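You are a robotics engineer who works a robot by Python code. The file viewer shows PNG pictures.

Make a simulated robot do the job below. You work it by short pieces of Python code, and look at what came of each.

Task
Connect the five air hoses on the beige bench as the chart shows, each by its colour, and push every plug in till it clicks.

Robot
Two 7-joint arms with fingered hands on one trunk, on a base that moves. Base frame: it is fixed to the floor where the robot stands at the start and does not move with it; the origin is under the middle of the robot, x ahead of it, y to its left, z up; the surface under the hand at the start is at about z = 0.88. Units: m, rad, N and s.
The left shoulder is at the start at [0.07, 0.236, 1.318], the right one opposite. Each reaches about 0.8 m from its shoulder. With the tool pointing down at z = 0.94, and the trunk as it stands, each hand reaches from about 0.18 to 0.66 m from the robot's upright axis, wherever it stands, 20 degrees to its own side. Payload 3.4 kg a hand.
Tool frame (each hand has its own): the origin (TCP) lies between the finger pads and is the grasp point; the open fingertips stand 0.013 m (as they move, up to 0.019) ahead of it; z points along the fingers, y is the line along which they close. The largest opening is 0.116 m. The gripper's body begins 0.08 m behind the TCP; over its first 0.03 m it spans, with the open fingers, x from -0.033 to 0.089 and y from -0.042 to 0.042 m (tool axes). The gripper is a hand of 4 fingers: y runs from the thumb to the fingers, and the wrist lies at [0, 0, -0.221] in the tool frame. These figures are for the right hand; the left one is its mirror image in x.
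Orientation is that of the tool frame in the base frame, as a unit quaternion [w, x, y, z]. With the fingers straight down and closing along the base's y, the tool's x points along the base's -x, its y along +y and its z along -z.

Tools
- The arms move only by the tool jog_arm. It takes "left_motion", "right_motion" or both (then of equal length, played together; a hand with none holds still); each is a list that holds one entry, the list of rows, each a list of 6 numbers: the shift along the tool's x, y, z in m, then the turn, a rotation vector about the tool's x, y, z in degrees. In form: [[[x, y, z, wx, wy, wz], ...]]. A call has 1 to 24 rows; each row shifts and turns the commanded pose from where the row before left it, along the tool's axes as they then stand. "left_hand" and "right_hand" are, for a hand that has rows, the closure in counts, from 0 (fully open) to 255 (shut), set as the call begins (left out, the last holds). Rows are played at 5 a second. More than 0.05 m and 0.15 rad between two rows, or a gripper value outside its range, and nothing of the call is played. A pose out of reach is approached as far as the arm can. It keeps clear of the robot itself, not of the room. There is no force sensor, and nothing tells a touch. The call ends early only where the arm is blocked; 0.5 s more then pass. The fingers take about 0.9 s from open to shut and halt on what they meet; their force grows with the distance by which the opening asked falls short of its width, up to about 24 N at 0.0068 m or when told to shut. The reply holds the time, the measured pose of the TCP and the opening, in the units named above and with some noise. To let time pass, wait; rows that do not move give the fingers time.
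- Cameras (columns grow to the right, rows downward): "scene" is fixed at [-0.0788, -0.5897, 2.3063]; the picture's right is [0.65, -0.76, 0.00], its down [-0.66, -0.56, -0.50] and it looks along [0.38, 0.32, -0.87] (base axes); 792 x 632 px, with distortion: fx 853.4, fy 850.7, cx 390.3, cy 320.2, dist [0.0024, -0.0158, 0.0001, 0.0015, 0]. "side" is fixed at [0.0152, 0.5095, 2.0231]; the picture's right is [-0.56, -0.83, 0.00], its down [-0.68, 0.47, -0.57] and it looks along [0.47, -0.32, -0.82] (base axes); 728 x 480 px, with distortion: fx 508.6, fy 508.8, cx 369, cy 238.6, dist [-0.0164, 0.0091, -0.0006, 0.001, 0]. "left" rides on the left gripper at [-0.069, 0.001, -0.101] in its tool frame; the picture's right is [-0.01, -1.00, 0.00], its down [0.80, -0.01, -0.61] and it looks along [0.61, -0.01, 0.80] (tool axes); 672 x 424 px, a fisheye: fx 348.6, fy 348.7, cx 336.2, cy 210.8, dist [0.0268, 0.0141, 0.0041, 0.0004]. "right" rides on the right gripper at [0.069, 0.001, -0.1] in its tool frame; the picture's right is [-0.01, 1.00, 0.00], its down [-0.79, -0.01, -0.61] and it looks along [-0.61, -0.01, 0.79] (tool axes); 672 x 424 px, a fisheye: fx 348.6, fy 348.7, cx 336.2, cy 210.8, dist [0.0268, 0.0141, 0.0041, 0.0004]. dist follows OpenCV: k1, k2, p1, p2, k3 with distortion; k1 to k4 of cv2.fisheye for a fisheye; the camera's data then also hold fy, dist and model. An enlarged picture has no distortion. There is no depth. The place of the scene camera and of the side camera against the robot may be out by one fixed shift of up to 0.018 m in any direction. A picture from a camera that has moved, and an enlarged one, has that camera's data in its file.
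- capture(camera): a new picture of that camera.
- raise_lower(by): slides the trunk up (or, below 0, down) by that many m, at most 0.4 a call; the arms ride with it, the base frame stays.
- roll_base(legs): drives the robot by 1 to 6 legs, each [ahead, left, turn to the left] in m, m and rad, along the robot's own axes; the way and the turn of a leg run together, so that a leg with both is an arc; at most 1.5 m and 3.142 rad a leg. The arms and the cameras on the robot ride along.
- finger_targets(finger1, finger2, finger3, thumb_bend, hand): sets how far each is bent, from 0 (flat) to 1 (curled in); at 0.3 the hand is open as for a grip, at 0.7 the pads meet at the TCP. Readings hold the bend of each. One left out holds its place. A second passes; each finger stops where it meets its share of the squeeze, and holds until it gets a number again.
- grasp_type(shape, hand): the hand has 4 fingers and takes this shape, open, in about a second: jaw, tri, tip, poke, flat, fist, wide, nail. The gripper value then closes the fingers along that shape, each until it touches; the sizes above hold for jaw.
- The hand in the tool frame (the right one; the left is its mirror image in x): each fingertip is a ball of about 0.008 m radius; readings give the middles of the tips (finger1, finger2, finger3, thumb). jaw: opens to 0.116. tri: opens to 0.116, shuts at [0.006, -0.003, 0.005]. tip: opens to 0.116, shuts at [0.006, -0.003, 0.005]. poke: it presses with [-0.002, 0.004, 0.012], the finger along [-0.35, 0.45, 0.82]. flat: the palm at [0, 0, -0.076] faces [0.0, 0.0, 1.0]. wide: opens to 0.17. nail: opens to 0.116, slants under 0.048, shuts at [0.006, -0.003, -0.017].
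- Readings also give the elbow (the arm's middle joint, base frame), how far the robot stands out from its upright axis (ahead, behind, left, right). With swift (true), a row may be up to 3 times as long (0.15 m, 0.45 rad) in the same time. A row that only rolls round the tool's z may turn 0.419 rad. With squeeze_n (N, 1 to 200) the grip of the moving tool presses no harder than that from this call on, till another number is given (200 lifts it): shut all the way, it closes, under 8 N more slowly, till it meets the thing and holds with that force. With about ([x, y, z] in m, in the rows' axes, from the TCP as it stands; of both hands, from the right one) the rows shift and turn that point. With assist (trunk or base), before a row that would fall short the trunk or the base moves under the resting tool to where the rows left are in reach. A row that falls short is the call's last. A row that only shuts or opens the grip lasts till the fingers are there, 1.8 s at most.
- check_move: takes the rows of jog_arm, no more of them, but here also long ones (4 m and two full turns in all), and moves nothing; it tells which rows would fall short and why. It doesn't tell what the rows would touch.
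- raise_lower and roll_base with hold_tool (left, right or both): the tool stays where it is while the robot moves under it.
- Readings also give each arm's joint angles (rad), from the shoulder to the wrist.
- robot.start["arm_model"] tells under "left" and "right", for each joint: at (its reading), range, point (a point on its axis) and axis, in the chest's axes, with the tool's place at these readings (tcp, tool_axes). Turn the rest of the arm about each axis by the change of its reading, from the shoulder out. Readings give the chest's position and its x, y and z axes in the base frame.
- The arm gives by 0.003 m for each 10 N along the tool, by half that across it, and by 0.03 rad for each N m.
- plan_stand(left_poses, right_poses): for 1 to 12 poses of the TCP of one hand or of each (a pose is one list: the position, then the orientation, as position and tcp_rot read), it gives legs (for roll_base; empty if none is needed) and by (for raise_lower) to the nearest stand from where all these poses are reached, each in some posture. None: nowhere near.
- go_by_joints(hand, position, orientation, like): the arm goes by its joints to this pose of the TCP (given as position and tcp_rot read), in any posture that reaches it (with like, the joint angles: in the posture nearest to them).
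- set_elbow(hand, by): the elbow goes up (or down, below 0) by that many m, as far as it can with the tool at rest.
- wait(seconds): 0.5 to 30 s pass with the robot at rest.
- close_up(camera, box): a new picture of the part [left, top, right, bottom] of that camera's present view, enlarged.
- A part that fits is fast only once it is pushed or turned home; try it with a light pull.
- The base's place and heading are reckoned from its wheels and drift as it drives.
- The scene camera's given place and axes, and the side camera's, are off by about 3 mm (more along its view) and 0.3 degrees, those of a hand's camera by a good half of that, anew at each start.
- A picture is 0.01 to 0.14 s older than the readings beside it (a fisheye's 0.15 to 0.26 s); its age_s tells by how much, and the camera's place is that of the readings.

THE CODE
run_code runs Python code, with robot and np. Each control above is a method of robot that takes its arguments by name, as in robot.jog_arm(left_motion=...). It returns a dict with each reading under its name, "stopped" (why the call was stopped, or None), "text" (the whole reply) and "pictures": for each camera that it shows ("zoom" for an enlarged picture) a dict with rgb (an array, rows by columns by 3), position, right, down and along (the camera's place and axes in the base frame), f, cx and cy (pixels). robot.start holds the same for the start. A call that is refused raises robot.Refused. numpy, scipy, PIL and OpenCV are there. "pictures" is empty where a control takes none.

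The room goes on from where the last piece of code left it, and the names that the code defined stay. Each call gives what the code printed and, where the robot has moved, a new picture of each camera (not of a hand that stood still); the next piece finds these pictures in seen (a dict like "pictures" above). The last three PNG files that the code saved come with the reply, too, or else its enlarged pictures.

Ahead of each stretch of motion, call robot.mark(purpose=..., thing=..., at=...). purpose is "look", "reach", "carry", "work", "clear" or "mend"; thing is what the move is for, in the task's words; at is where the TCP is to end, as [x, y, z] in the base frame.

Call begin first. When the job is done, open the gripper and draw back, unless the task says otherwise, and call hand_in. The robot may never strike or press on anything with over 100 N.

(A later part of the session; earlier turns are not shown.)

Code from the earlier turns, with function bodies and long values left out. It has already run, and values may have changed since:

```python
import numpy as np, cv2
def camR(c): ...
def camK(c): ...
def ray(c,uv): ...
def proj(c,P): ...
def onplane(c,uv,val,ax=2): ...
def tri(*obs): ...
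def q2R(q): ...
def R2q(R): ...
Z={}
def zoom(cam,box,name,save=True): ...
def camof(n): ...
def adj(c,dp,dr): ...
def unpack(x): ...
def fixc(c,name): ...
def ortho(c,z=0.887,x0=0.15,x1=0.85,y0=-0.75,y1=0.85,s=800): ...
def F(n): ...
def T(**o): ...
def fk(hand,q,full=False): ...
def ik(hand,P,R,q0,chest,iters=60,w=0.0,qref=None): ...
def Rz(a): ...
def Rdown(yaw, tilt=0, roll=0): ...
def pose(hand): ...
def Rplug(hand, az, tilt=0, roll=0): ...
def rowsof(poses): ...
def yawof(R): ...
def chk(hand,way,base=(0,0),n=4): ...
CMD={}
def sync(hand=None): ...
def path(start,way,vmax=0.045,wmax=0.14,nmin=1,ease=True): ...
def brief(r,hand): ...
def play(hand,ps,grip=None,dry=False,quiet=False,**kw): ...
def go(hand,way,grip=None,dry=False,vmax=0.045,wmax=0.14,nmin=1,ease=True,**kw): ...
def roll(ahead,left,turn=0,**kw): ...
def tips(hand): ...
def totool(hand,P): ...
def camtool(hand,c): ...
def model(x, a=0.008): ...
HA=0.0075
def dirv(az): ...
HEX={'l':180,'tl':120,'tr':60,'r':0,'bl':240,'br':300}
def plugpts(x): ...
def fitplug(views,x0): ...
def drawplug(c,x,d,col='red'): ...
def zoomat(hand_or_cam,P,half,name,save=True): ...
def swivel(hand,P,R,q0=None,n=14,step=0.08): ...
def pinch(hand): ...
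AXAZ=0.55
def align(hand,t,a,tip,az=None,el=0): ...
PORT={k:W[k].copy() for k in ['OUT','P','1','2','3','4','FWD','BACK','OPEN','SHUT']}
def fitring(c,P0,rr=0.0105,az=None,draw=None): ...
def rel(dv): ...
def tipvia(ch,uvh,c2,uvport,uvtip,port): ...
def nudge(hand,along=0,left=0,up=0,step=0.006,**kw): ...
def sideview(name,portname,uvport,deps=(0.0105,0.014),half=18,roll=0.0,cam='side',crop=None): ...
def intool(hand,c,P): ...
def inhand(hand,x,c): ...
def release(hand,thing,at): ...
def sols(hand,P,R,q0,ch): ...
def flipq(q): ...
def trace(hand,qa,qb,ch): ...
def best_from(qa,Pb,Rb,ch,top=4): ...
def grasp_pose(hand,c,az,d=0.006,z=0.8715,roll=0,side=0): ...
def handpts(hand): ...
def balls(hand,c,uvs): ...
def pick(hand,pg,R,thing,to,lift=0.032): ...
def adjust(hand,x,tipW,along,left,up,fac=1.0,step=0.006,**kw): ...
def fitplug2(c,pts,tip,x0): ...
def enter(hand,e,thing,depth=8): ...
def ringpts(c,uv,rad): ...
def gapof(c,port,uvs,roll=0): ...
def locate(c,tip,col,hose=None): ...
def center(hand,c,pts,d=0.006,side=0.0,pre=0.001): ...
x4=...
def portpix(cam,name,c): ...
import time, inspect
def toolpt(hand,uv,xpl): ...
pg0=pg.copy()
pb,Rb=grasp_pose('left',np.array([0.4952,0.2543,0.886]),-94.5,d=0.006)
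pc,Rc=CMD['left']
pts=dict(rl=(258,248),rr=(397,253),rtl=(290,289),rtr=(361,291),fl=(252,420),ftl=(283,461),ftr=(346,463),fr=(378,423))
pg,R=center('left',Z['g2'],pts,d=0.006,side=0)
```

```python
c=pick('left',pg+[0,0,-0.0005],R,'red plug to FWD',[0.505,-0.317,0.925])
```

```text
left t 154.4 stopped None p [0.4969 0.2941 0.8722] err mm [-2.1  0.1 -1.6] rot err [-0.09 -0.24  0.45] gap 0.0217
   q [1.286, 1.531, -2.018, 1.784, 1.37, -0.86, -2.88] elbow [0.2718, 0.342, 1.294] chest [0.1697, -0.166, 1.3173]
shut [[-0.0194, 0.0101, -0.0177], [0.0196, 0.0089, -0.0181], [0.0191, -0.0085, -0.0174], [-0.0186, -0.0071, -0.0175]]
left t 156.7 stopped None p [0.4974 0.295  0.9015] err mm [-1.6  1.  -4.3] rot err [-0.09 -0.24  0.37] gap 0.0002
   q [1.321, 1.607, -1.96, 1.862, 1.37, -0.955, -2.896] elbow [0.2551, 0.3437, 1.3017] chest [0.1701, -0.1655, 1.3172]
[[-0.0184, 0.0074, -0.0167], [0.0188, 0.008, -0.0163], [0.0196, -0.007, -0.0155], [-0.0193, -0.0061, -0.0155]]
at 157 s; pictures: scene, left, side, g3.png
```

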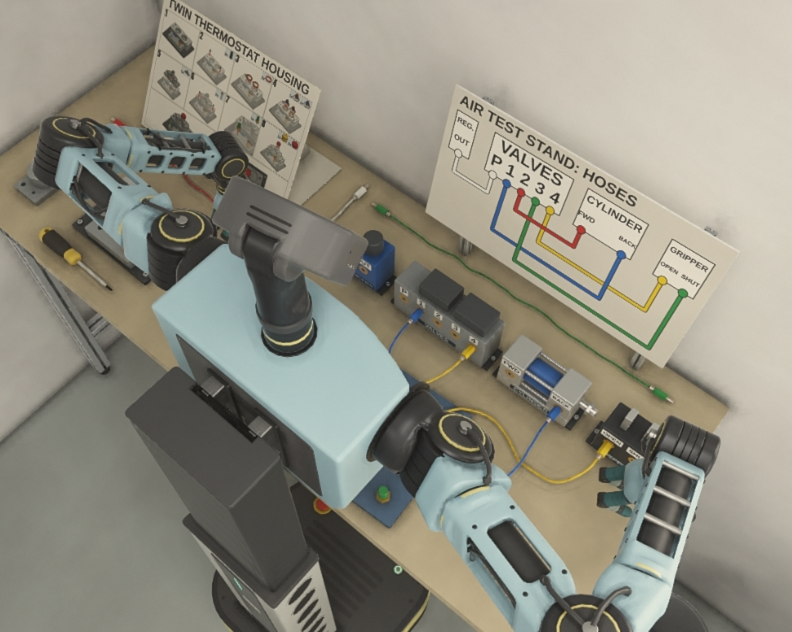

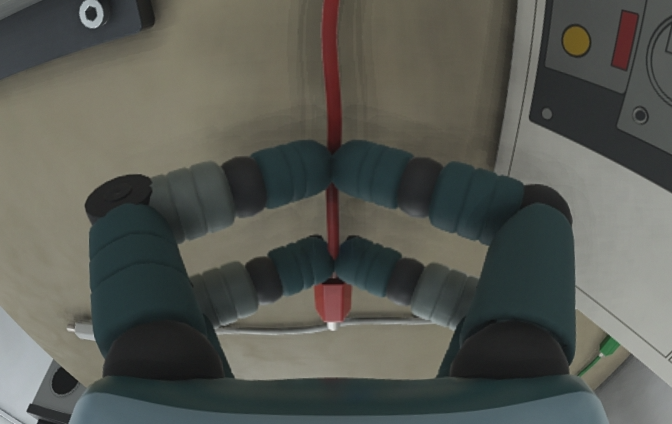

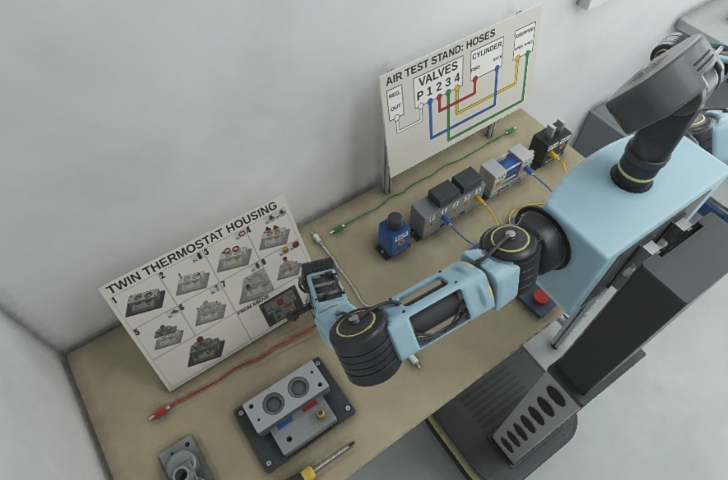

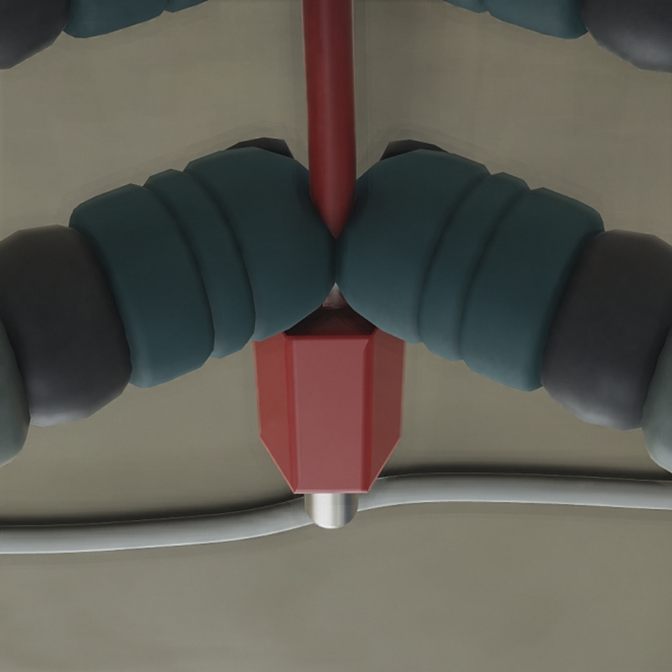

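```python
c=Z['g3']
p1,R1=pose('left')
x0=np.array([0.4935,0.2562,0.886+0.03,np.radians(-95),0,0])
try:
    print('prev x4',x4)
except Exception as e: print(e)
pts=dict(rtl=(288,337),rtr=(371,337),fl=(260,435),ftl=(294,491),ftr=(368,491),fr=(402,435))
xx=x0.copy()
if abs(x4[3])>3.2 or True:
    pass
x4n=fitplug([(c,pts)],x0)
print(x4n)
t_,a_=inhand('left',x4n,c); print(t_,a_)
```

```text
prev x4 [ 0.4945  0.0667  0.9166 -0.8088  0.0445  0.0614]
plug [0.4941 0.2561 0.9144] ypr [-93.6191   4.2025   0.1017] res 0.4
[ 0.4941  0.2561  0.9144 -1.634   0.0733  0.0018]
[ 0.0649  0.0009 -0.0107] [ 0.9972 -0.0086  0.0746]
at 157 s; pictures: none, as the robot has not moved
```

```python
x4=x4n
tgt=PORT['FWD']+[0,0.001,0]-0.012*dirv(AXAZ)
pp,RR=align('left',t_,a_,tgt); print(pp)
pc,Rc=CMD['left']
way=[(np.array([0.49,0.27,0.97]),Rplug('left',-92)),(np.array([0.485,0.14,1.10]),Rplug('left',-80)),(np.array([0.48,-0.05,1.17]),Rplug('left',-58)),(np.array([0.48,-0.23,1.125]),Rplug('left',-25)),(pp+[-0.005,0.003,0.07],RR),(pp,RR)]
print(go('left',way,dry=True))
```

```text
[ 0.4913 -0.3148  0.923 ]
21 rows: every row is in reach
every row is in reach
left fingertips at the last pose, as now bent (base frame): [[0.471, -0.322, 0.937], [0.509, -0.32, 0.94], [0.509, -0.306, 0.94], [0.471, -0.308, 0.937]]
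at 157 s; pictures: scene, side
```

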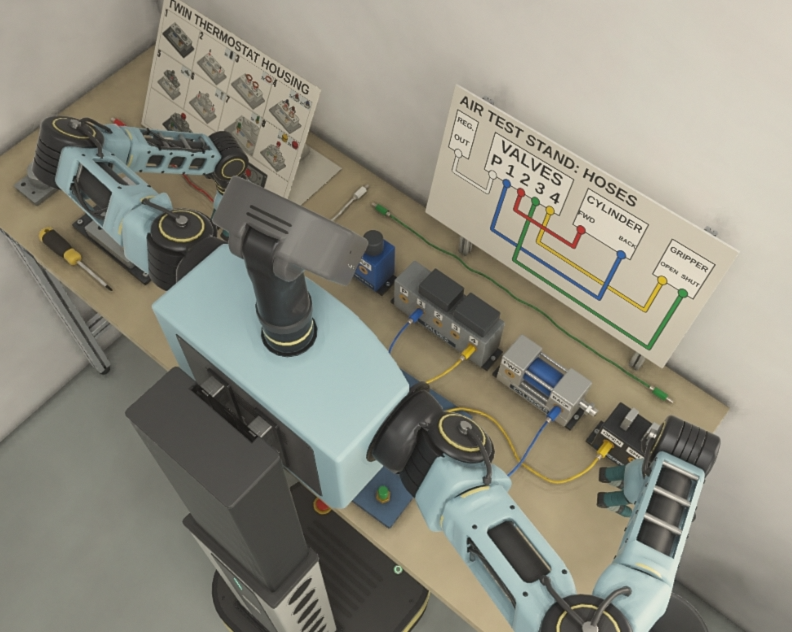

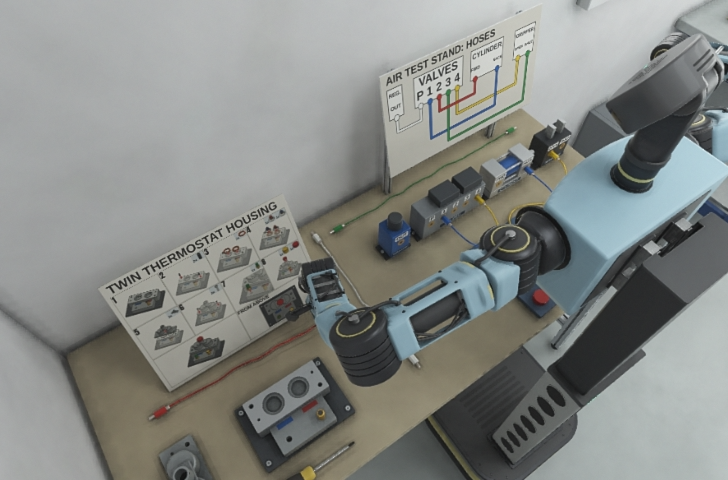

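```python
go('left',way)
time.sleep(0.8)
c=zoom('left',[255,230,415,390],'g3'); zoomat('scene',PORT['FWD']-[0.012,0,0],28,'g4'); zoomat('side',PORT['FWD']-[0.012,0,0],18,'g5')
```

```text
left t 161.9 stopped None p [ 0.4908 -0.312   0.9232] err mm [-0.5  2.8  0.2] rot err [-0.37  0.03  0.16] gap 0.0002
   q [1.396, -0.274, -1.984, 1.401, 1.372, -1.192, 0.201] elbow [0.4872, -0.0304, 1.2628] chest [0.1714, -0.1684, 1.3163]
at 162 s; pictures: scene, left, side, g3.png, g4.png, g5.png
```

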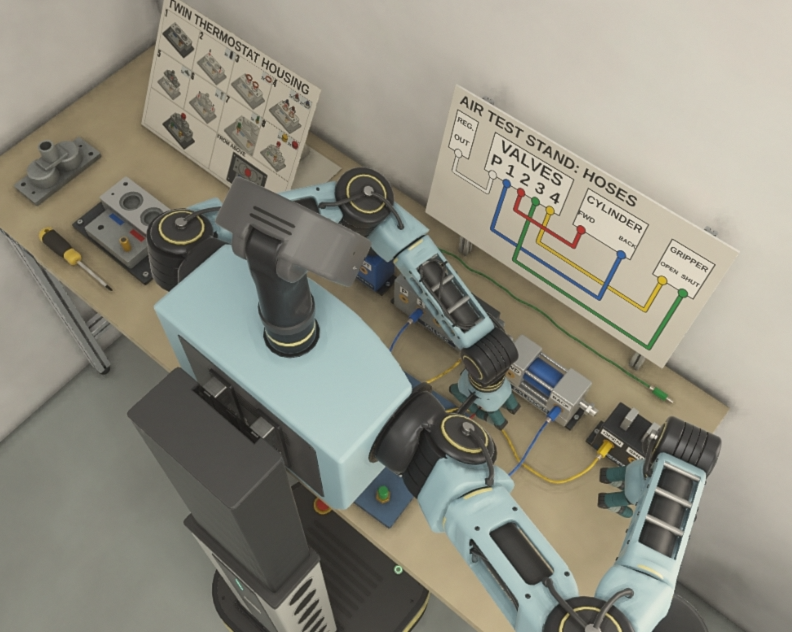

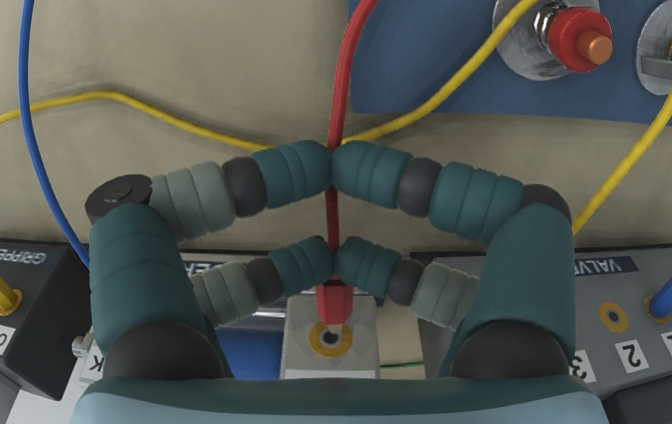

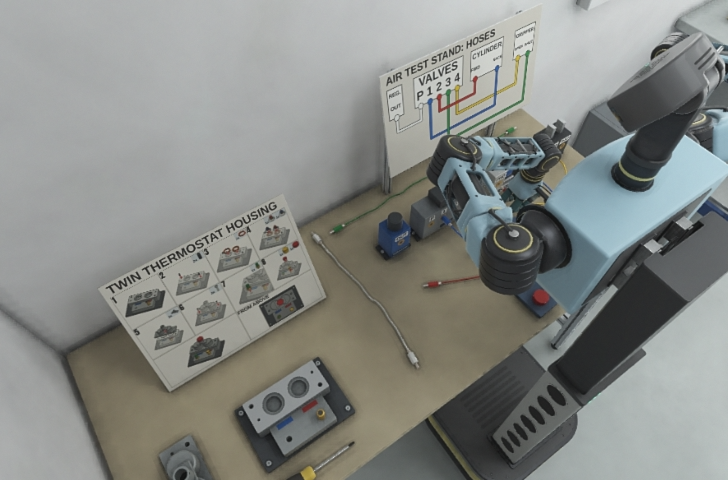

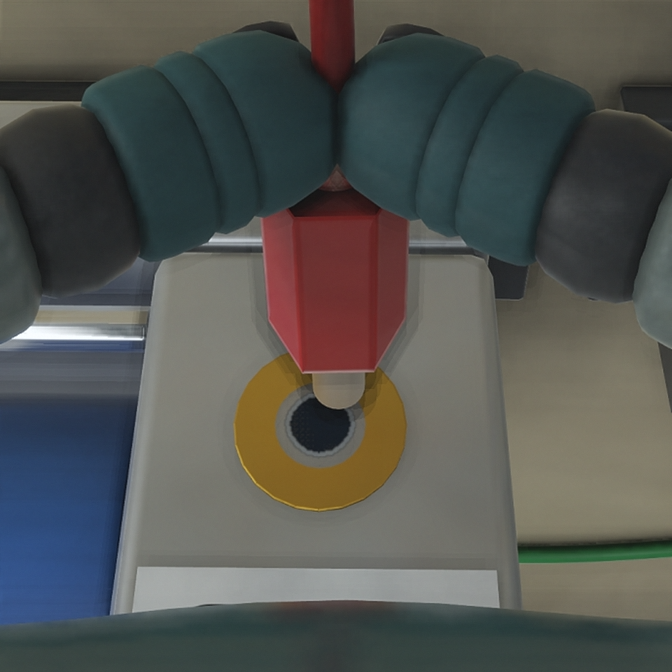

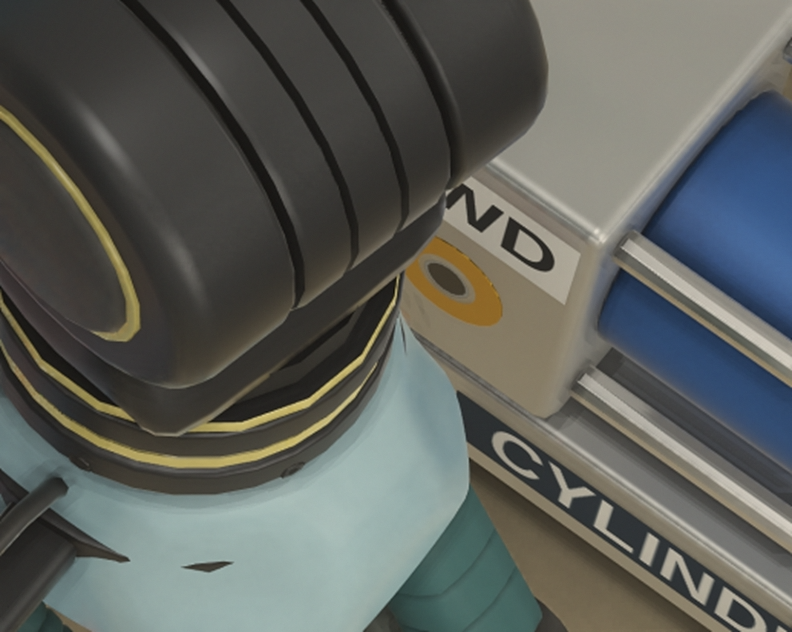

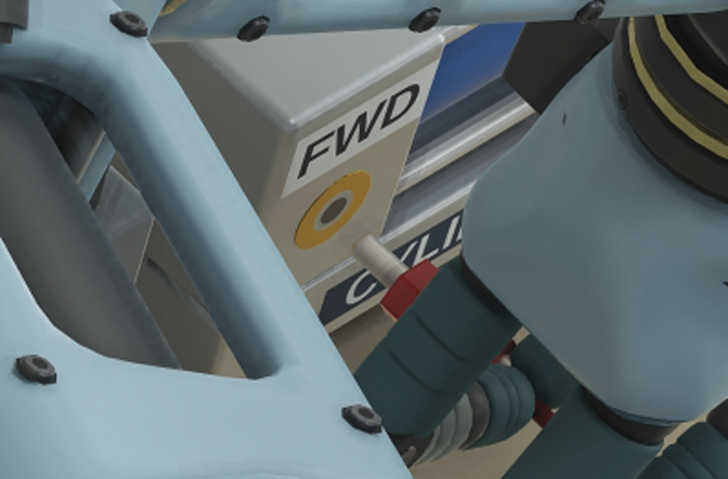

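```python
c=Z['g3']
port=fitring(c,onplane(c,(320,426),0.5673,0)); print('port',port)
pts=dict(rtl=(293,215),rtr=(378,213),fl=(269,320),ftl=(303,372),ftr=(375,371),fr=(405,318))
x0=np.array([*(pose('left')[0]+[0.038,0,0.014]),0,0,0])
xa=fitplug([(c,pts)],x0); print(inhand('left',xa,c))
tp=tipvia(c,(339,386),fixc(Z['g5'],'side'),(332,210),(362,245),port)
x5=fitplug2(c,pts,tp,x0)
e=rel(tp-port); print('e',e)
```

```text
ring [ 0.5664 -0.3156  0.9404] inl 97 / 97 uv [319.608 424.103]
port [ 0.5664 -0.3156  0.9404]
plug [ 0.5288 -0.314   0.9405] ypr [ 1.3249 -2.5434 -1.4906] res 1.9
(array([ 0.0651, -0.    , -0.0137]), array([ 0.9994, -0.0191,  0.0295]))
tip-port (along,left,up) mm [-11.2   2.4   1.2] [0.0, 0.0]
plug [ 0.5284 -0.314   0.9408] ypr [ 1.3267 -2.3892 -1.485 ] res 1.8
e [-11.2   2.4   1.2]
at 162 s; pictures: none, as the robot has not moved
```

```python
adjust('left',x5,tp,-e[0]-2.5,-e[1],-e[2],fac=0.7)
time.sleep(0.7)
c=zoom('left',[255,230,415,390],'g3'); zoomat('side',PORT['FWD']-[0.008,0,0],14,'g5')
```

```text
left t 163.1 stopped None p [ 0.4987 -0.3144  0.9223] err mm [-0.9  2.1 -1.4] rot err [-0.22 -0.14  0.14] gap 0.0002
   q [1.384, -0.272, -1.969, 1.353, 1.407, -1.199, 0.126] elbow [0.4893, -0.0288, 1.26] chest [0.1714, -0.1684, 1.3163]
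at 163 s; pictures: scene, left, side, g3.png, g5.png
```

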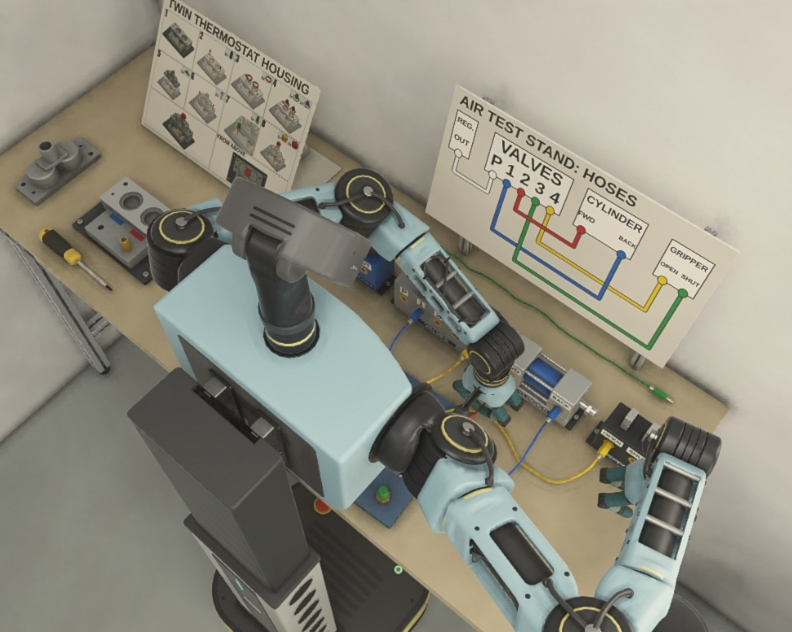

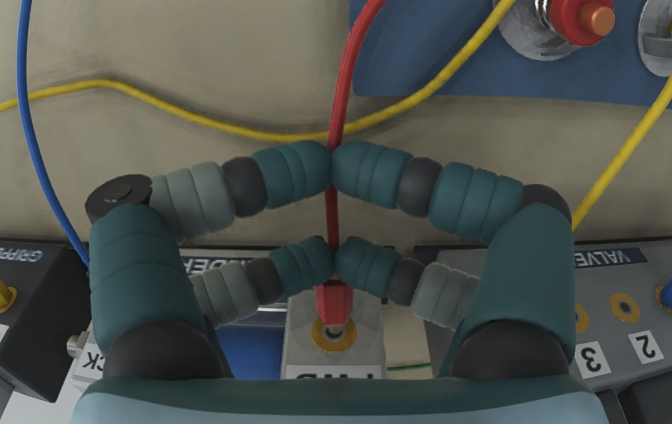

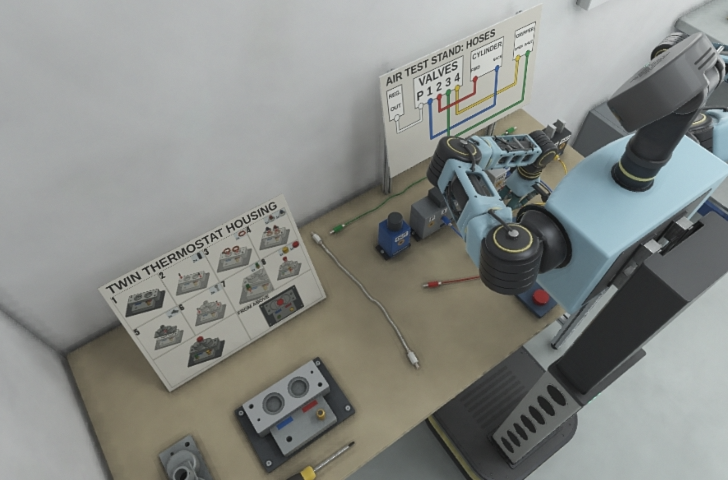

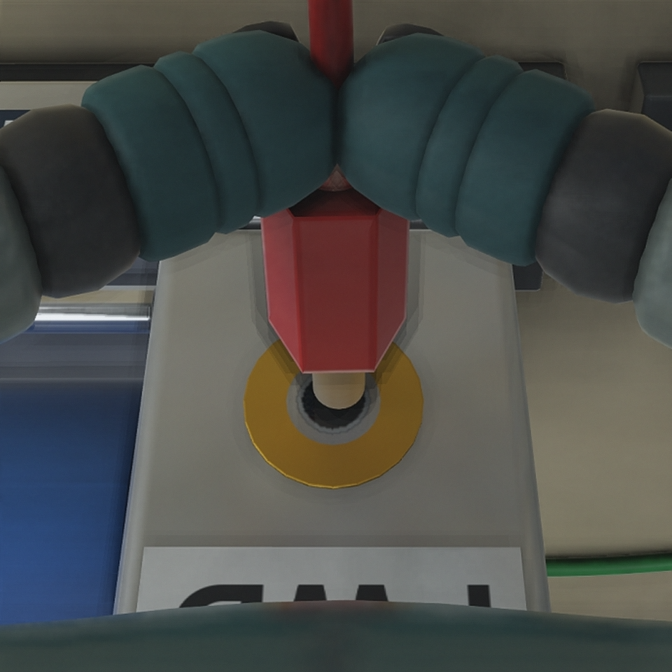

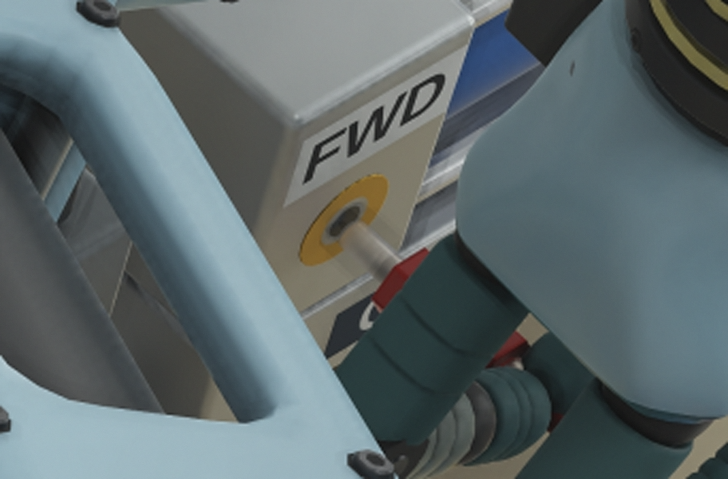

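```python
c=Z['g3']
port=fitring(c,onplane(c,(333,402),0.5664,0))
tp=tipvia(c,(339,386),fixc(Z['g5'],'side'),(343,220),(353,235),port)
e=rel(tp-port); print('e',e)
if abs(e[1])<1.5 and abs(e[2])<1.5:
    enter('left',e*[1,1,0.8],'push red plug into FWD')
    time.sleep(0.5)
    c=zoom('left',[255,230,415,390],'g3'); zoomat('side',PORT['FWD']-[0.008,0,0],14,'g5')
```

```text
ring [ 0.5668 -0.3156  0.9393] inl 91 / 93 uv [332.9179 400.3565]
tip-port (along,left,up) mm [-3.6  0.8  0.1] [0.0002, 0.0002]
e [-3.6  0.8  0.1]
left t 164.8 stopped None p [ 0.5085 -0.3149  0.9232] err mm [-2.7  2.3 -0.4] rot err [-0.22 -0.26  0.03] gap 0.0002
   q [1.377, -0.274, -1.96, 1.311, 1.414, -1.199, 0.084] elbow [0.489, -0.0296, 1.2566] chest [0.171, -0.1678, 1.3187]
at 165 s; pictures: scene, left, side, g3.png, g5.png
```

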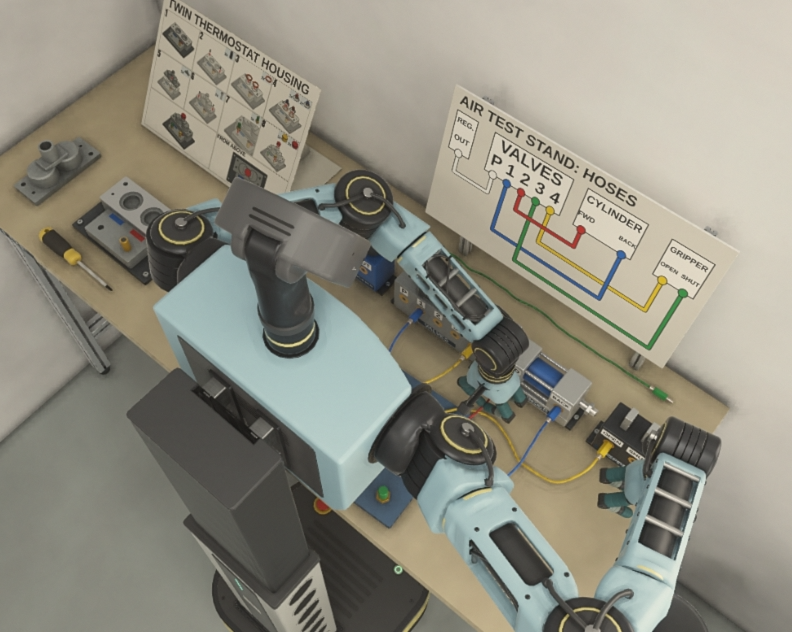

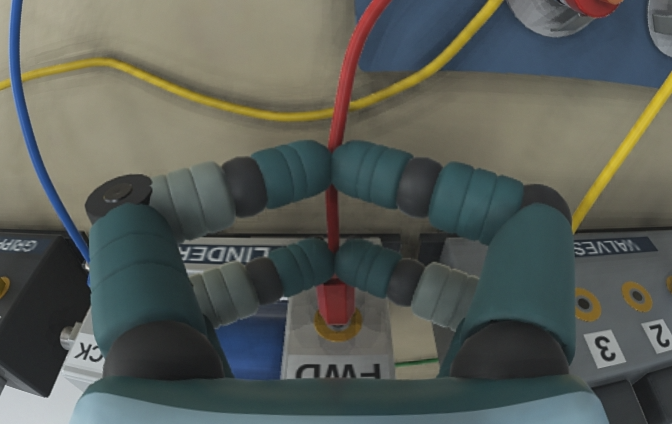

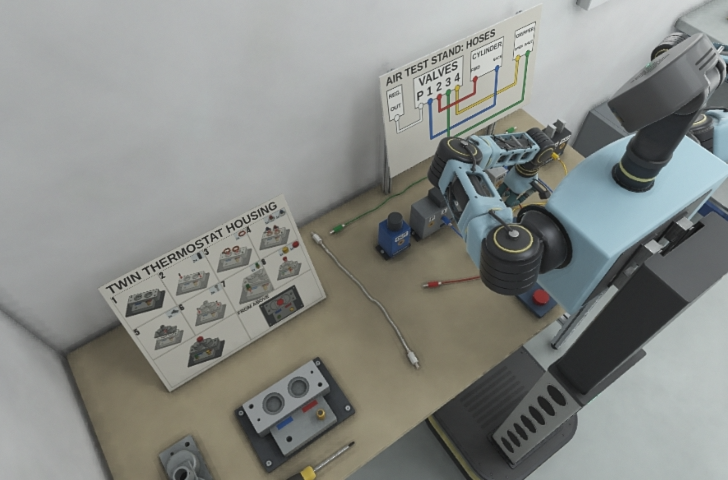

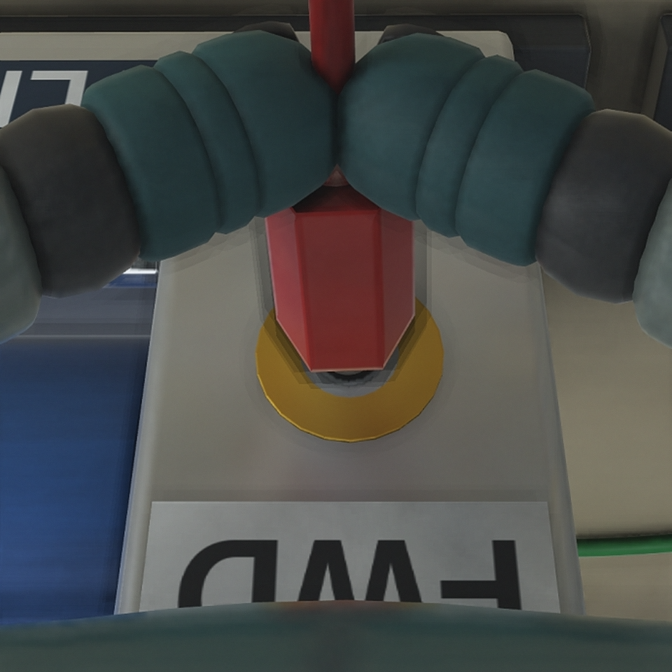

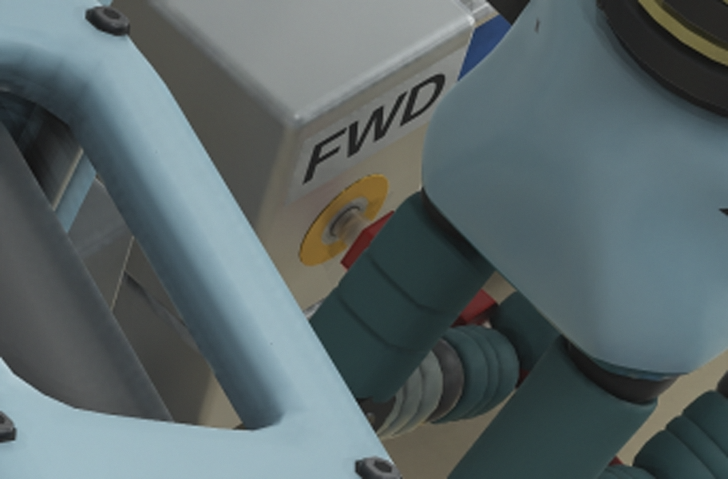

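```python
nudge('left',15,0.6,-1.2,step=0.0023,grip=255,squeeze_n=10)
time.sleep(0.5)
c=zoom('left',[255,230,415,390],'g3'); zoomat('side',PORT['FWD']-[0.008,0,0],14,'g5')
```

```text
left t 166.7 stopped None p [ 0.5176 -0.3153  0.9237] err mm [-8.6  1.2  1.3] rot err [-0.33 -0.49  0.14] gap 0.0002
   q [1.368, -0.278, -1.955, 1.269, 1.419, -1.199, 0.045] elbow [0.4869, -0.0289, 1.2561] chest [0.1667, -0.1666, 1.3164]
   tips [[-0.0185, 0.0089, -0.0172], [0.0187, 0.0068, -0.0175], [0.0188, -0.0058, -0.0169], [-0.0188, -0.0053, -0.0165]]
at 167 s; pictures: scene, right, left, side, g3.png, g5.png
```

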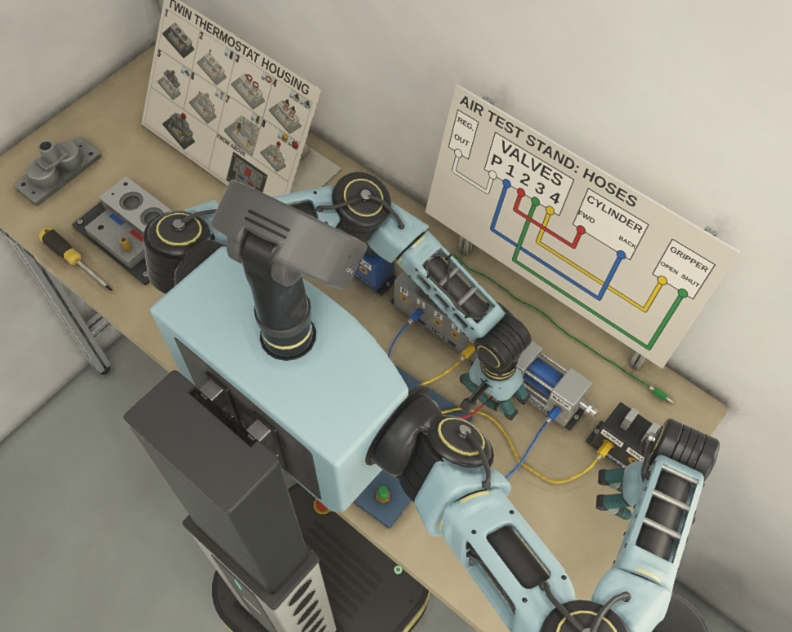

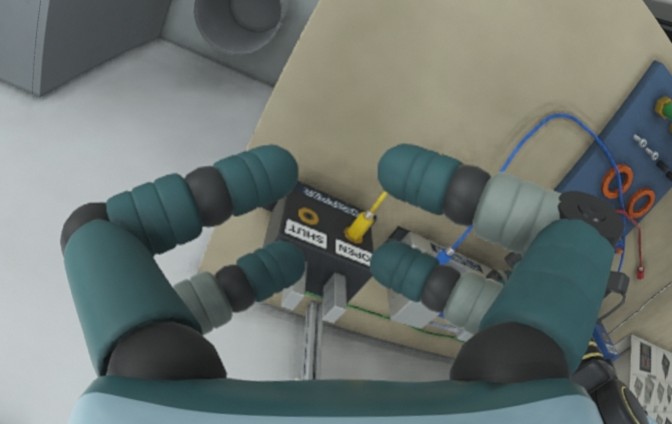

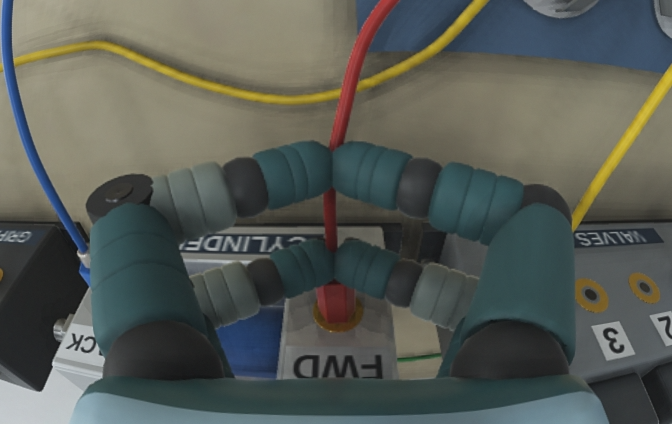

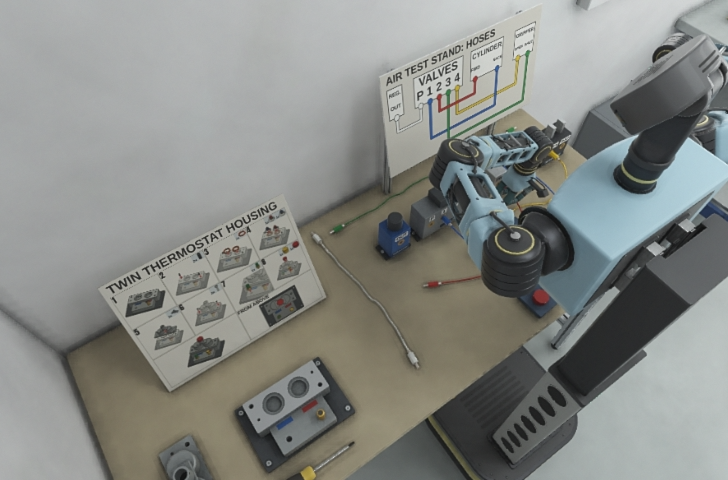

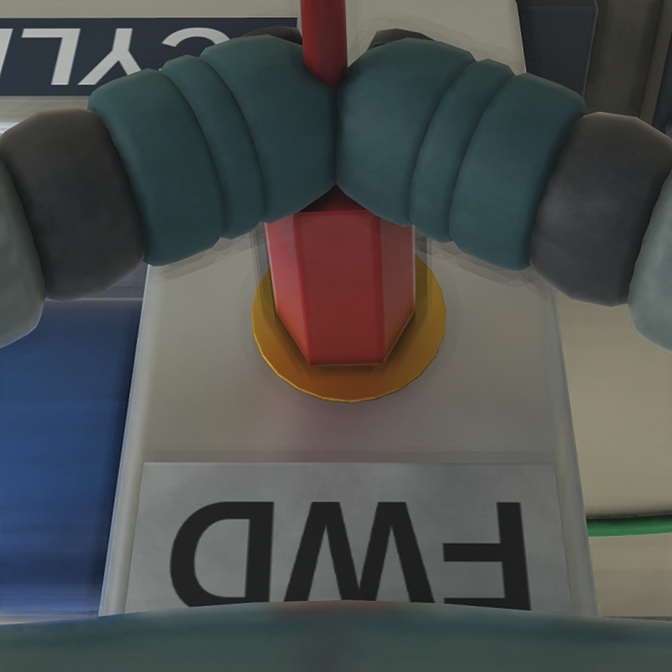

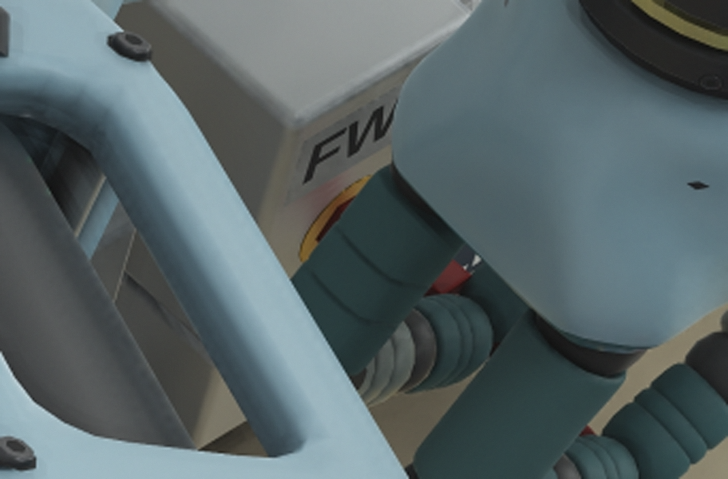

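```python
c=Z['g3']
port=fitring(c,onplane(c,(349,315),0.5668,0))
print(gapof(c,port,[(311,365),(384,364)]))
nudge('left',3.5,0,-0.3,step=0.0018)
time.sleep(0.5)
c=zoom('left',[255,230,415,390],'g3')
```

```text
ring [ 0.566  -0.316   0.9396] inl 84 / 100 uv [348.2494 311.6019]
Traceback (most recent call last):
  File "code120", line 3, in <module>
    print(gapof(c,port,[(311,365),(384,364)]))
          ~~~~~^^^^^^^^^^^^^^^^^^^^^^^^^^^^^^
  File "code88", line 17, in gapof
    for k,uv in uvs.items():
                ^^^^^^^^^
AttributeError: 'list' object has no attribute 'items'
at 167 s; pictures: none, as the robot has not moved
```

```python
print(gapof(c,port,dict(ftl=(311,365),ftr=(384,364))))
nudge('left',3.5,0,-0.3,step=0.0018)
time.sleep(0.5)
c=zoom('left',[255,230,415,390],'g3')
```

```text
Traceback (most recent call last):
  File "code121", line 1, in <module>
    print(gapof(c,port,dict(ftl=(311,365),ftr=(384,364))))
          ~~~~~^^^^^^^^^^^^^^^^^^^^^^^^^^^^^^^^^^^^^^^^^^
  File "code88", line 18, in gapof
    a=np.radians(HEX[k])+roll; off=HA*(np.cos(a)*np.cross([0,0,1],dirv(AXAZ))+np.sin(a)*np.array([0,0,1]))
                 ~~~^^^
KeyError: 'ftl'
at 167 s; pictures: none, as the robot has not moved
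```

```python
print(HEX)
try: print(gapof(c,port,dict(tl=(311,365),tr=(384,364))))
except Exception as ex: print('ex',ex)
nudge('left',3.5,0,-0.3,step=0.0018)
time.sleep(0.5)
c=zoom('left',[255,230,415,390],'g3')
```

```text
{'l': 180, 'tl': 120, 'tr': 60, 'r': 0, 'bl': 240, 'br': 300}
[0.2, 0.4]
left t 167.5 stopped None p [ 0.5179 -0.3155  0.9233] err mm [-11.8   0.9   1.2] rot err [-0.33 -0.6   0.14] gap 0.0002
   q [1.367, -0.279, -1.957, 1.262, 1.417, -1.197, 0.042] elbow [0.4862, -0.0298, 1.2559] chest [0.1648, -0.1674, 1.3171]
   tips [[-0.0185, 0.0089, -0.0172], [0.0187, 0.0068, -0.0175], [0.0191, -0.006, -0.0185], [-0.0188, -0.0053, -0.0165]]
at 167 s; pictures: scene, side, g3.png
```

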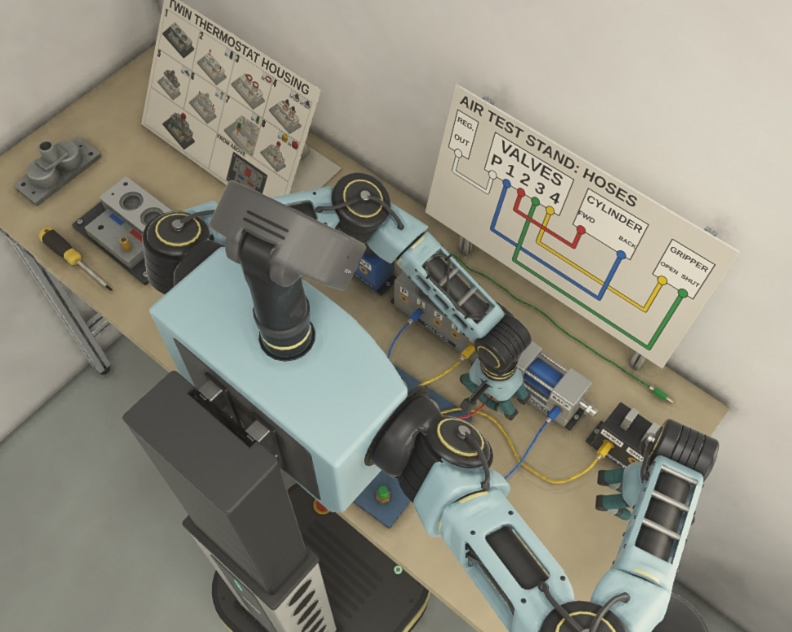

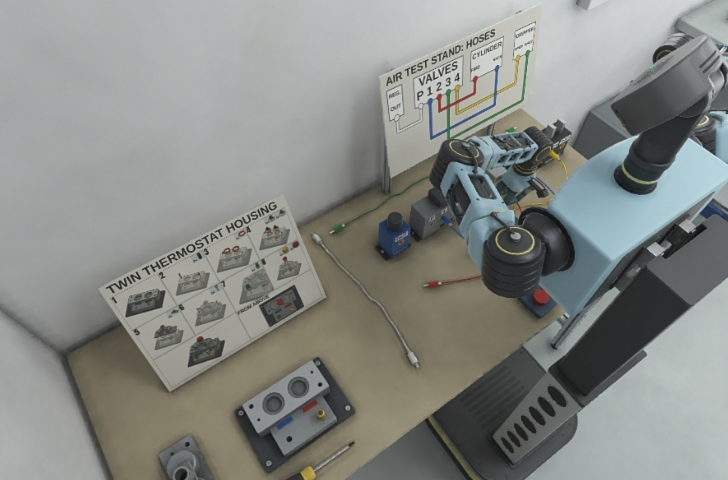

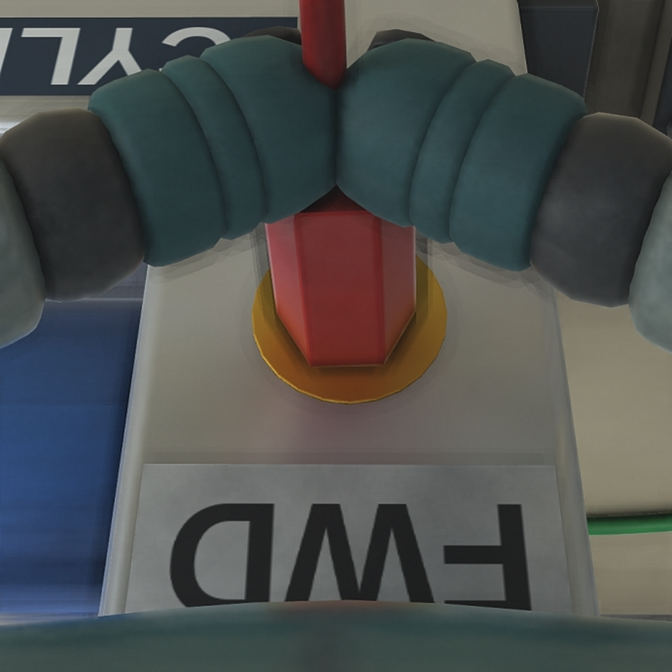

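```python
robot.mark(purpose="work", thing="red plug in FWD: light pull test", at=[0.514,-0.3155,0.9235])
nudge('left',-16.5,0,0.5,step=0.004)
time.sleep(0.6)
c=zoom('left',[255,230,415,390],'g3'); zoomat('side',PORT['FWD']-[0.008,0,0],14,'g5')
```

```text
left t 169.1 stopped None p [ 0.5131 -0.3158  0.9232] err mm [-0.1  0.8  0.6] rot err [-0.22 -0.26  0.14] gap 0.0002
   q [1.368, -0.272, -1.953, 1.299, 1.405, -1.204, 0.075] elbow [0.4902, -0.0325, 1.2555] chest [0.1716, -0.1674, 1.3175]
   tips [[-0.0185, 0.0089, -0.0172], [0.0187, 0.0068, -0.0175], [0.0187, -0.0054, -0.0174], [-0.0188, -0.0053, -0.0165]]
at 169 s; pictures: scene, right, left, side, g3.png, g5.png
```

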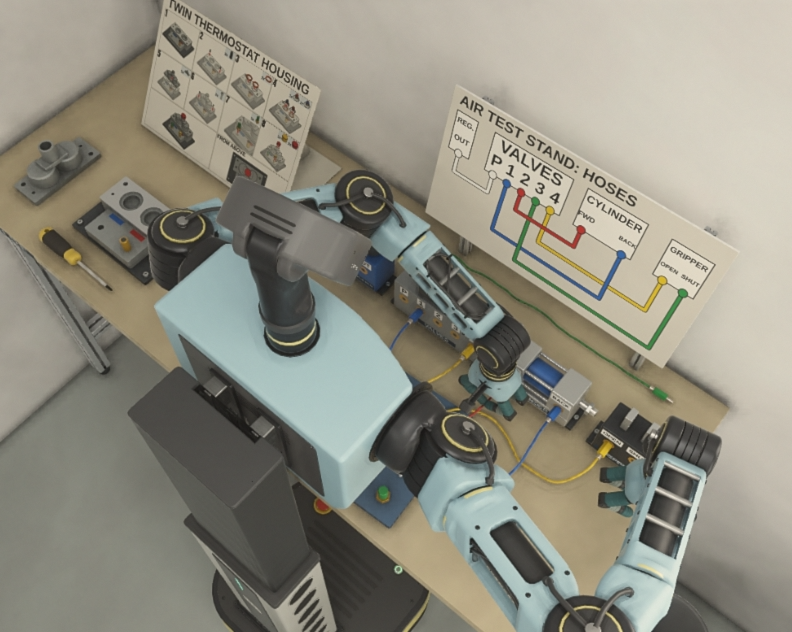

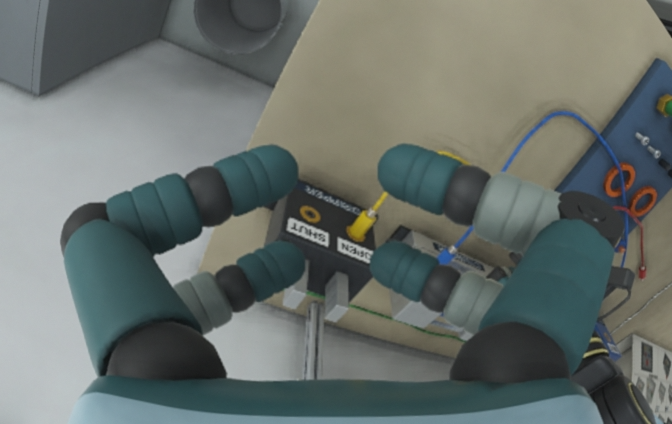

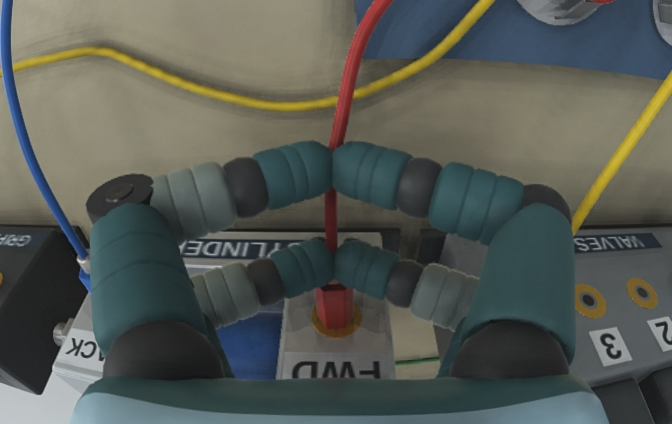

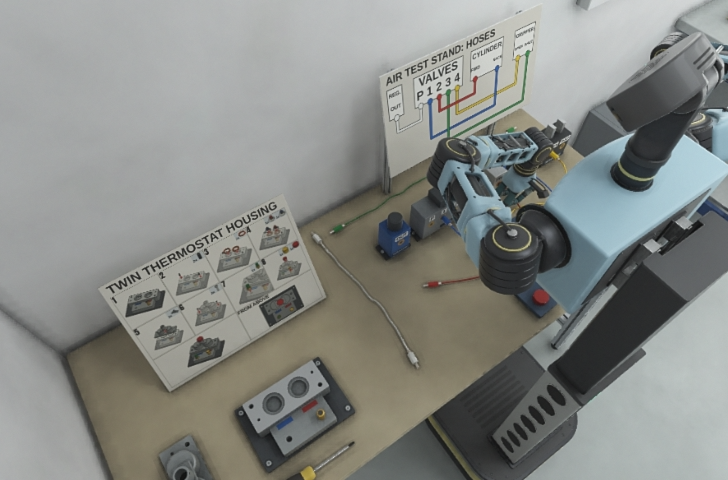

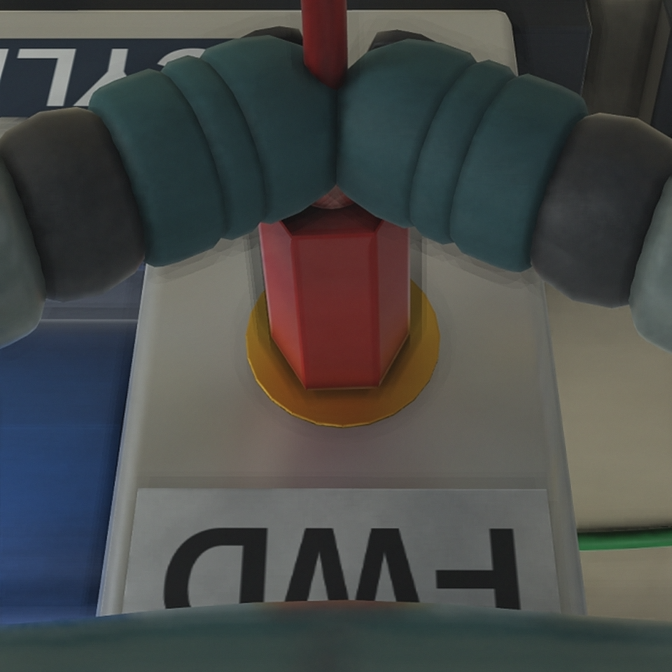

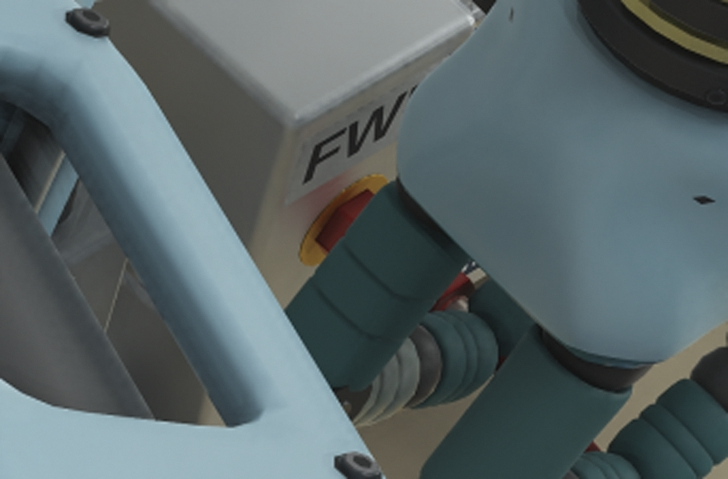

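```python
c=Z['g3']
port=fitring(c,onplane(c,(343,343),0.566,0))
print(gapof(c,port,dict(tl=(305,388),tr=(378,387),l=(271,334),r=(409,331))))
zoom('left',[308,285,368,345],'g1'); zoomat('side',PORT['FWD']-[0.004,0,0],8,'g5')
```

```text
ring [ 0.5661 -0.3151  0.9398] inl 85 / 93 uv [342.2929 335.6616]
[0.5, 0.7, 0.3, 0.9]
at 169 s; pictures: g1.png, g5.png
```

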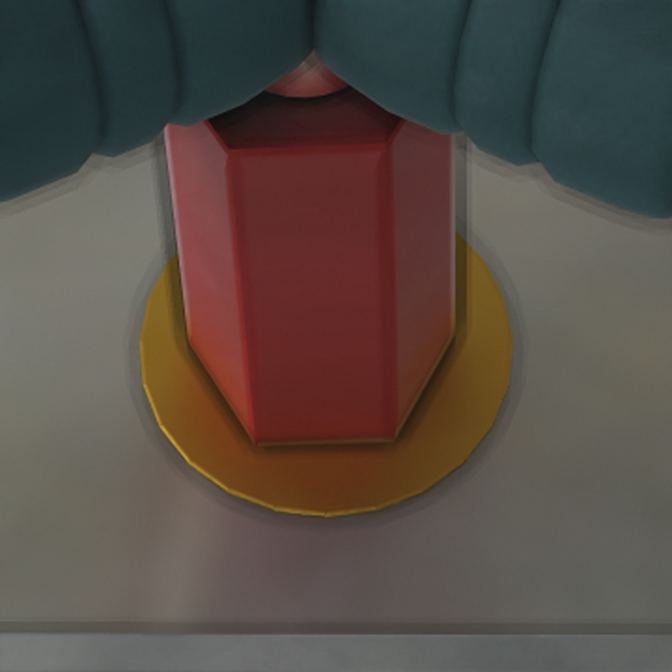

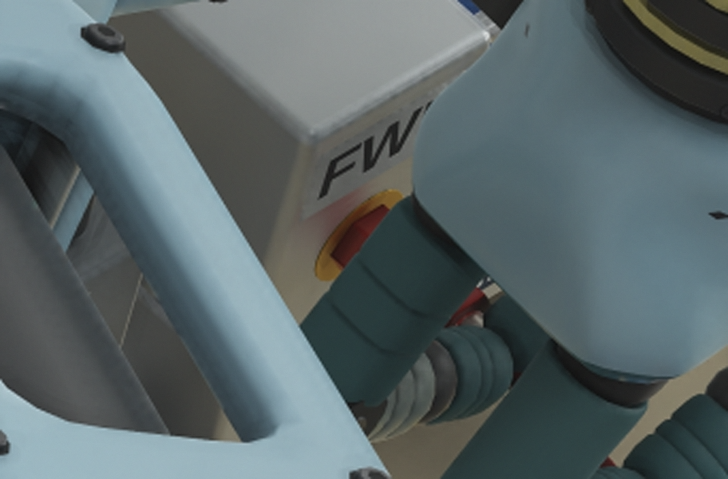

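```python
from PIL import Image
cs=Z['g5']; im=cs['rgb']
x0_,y0_,w=300,175,120
Image.fromarray(im[y0_:y0_+w,x0_:x0_+w]).resize((840,840),Image.BICUBIC).point(lambda v:min(255,int(v*1.7))).save('g6.png')
print(HA)
```

```text
0.0075
at 169 s; pictures: g6.png
```

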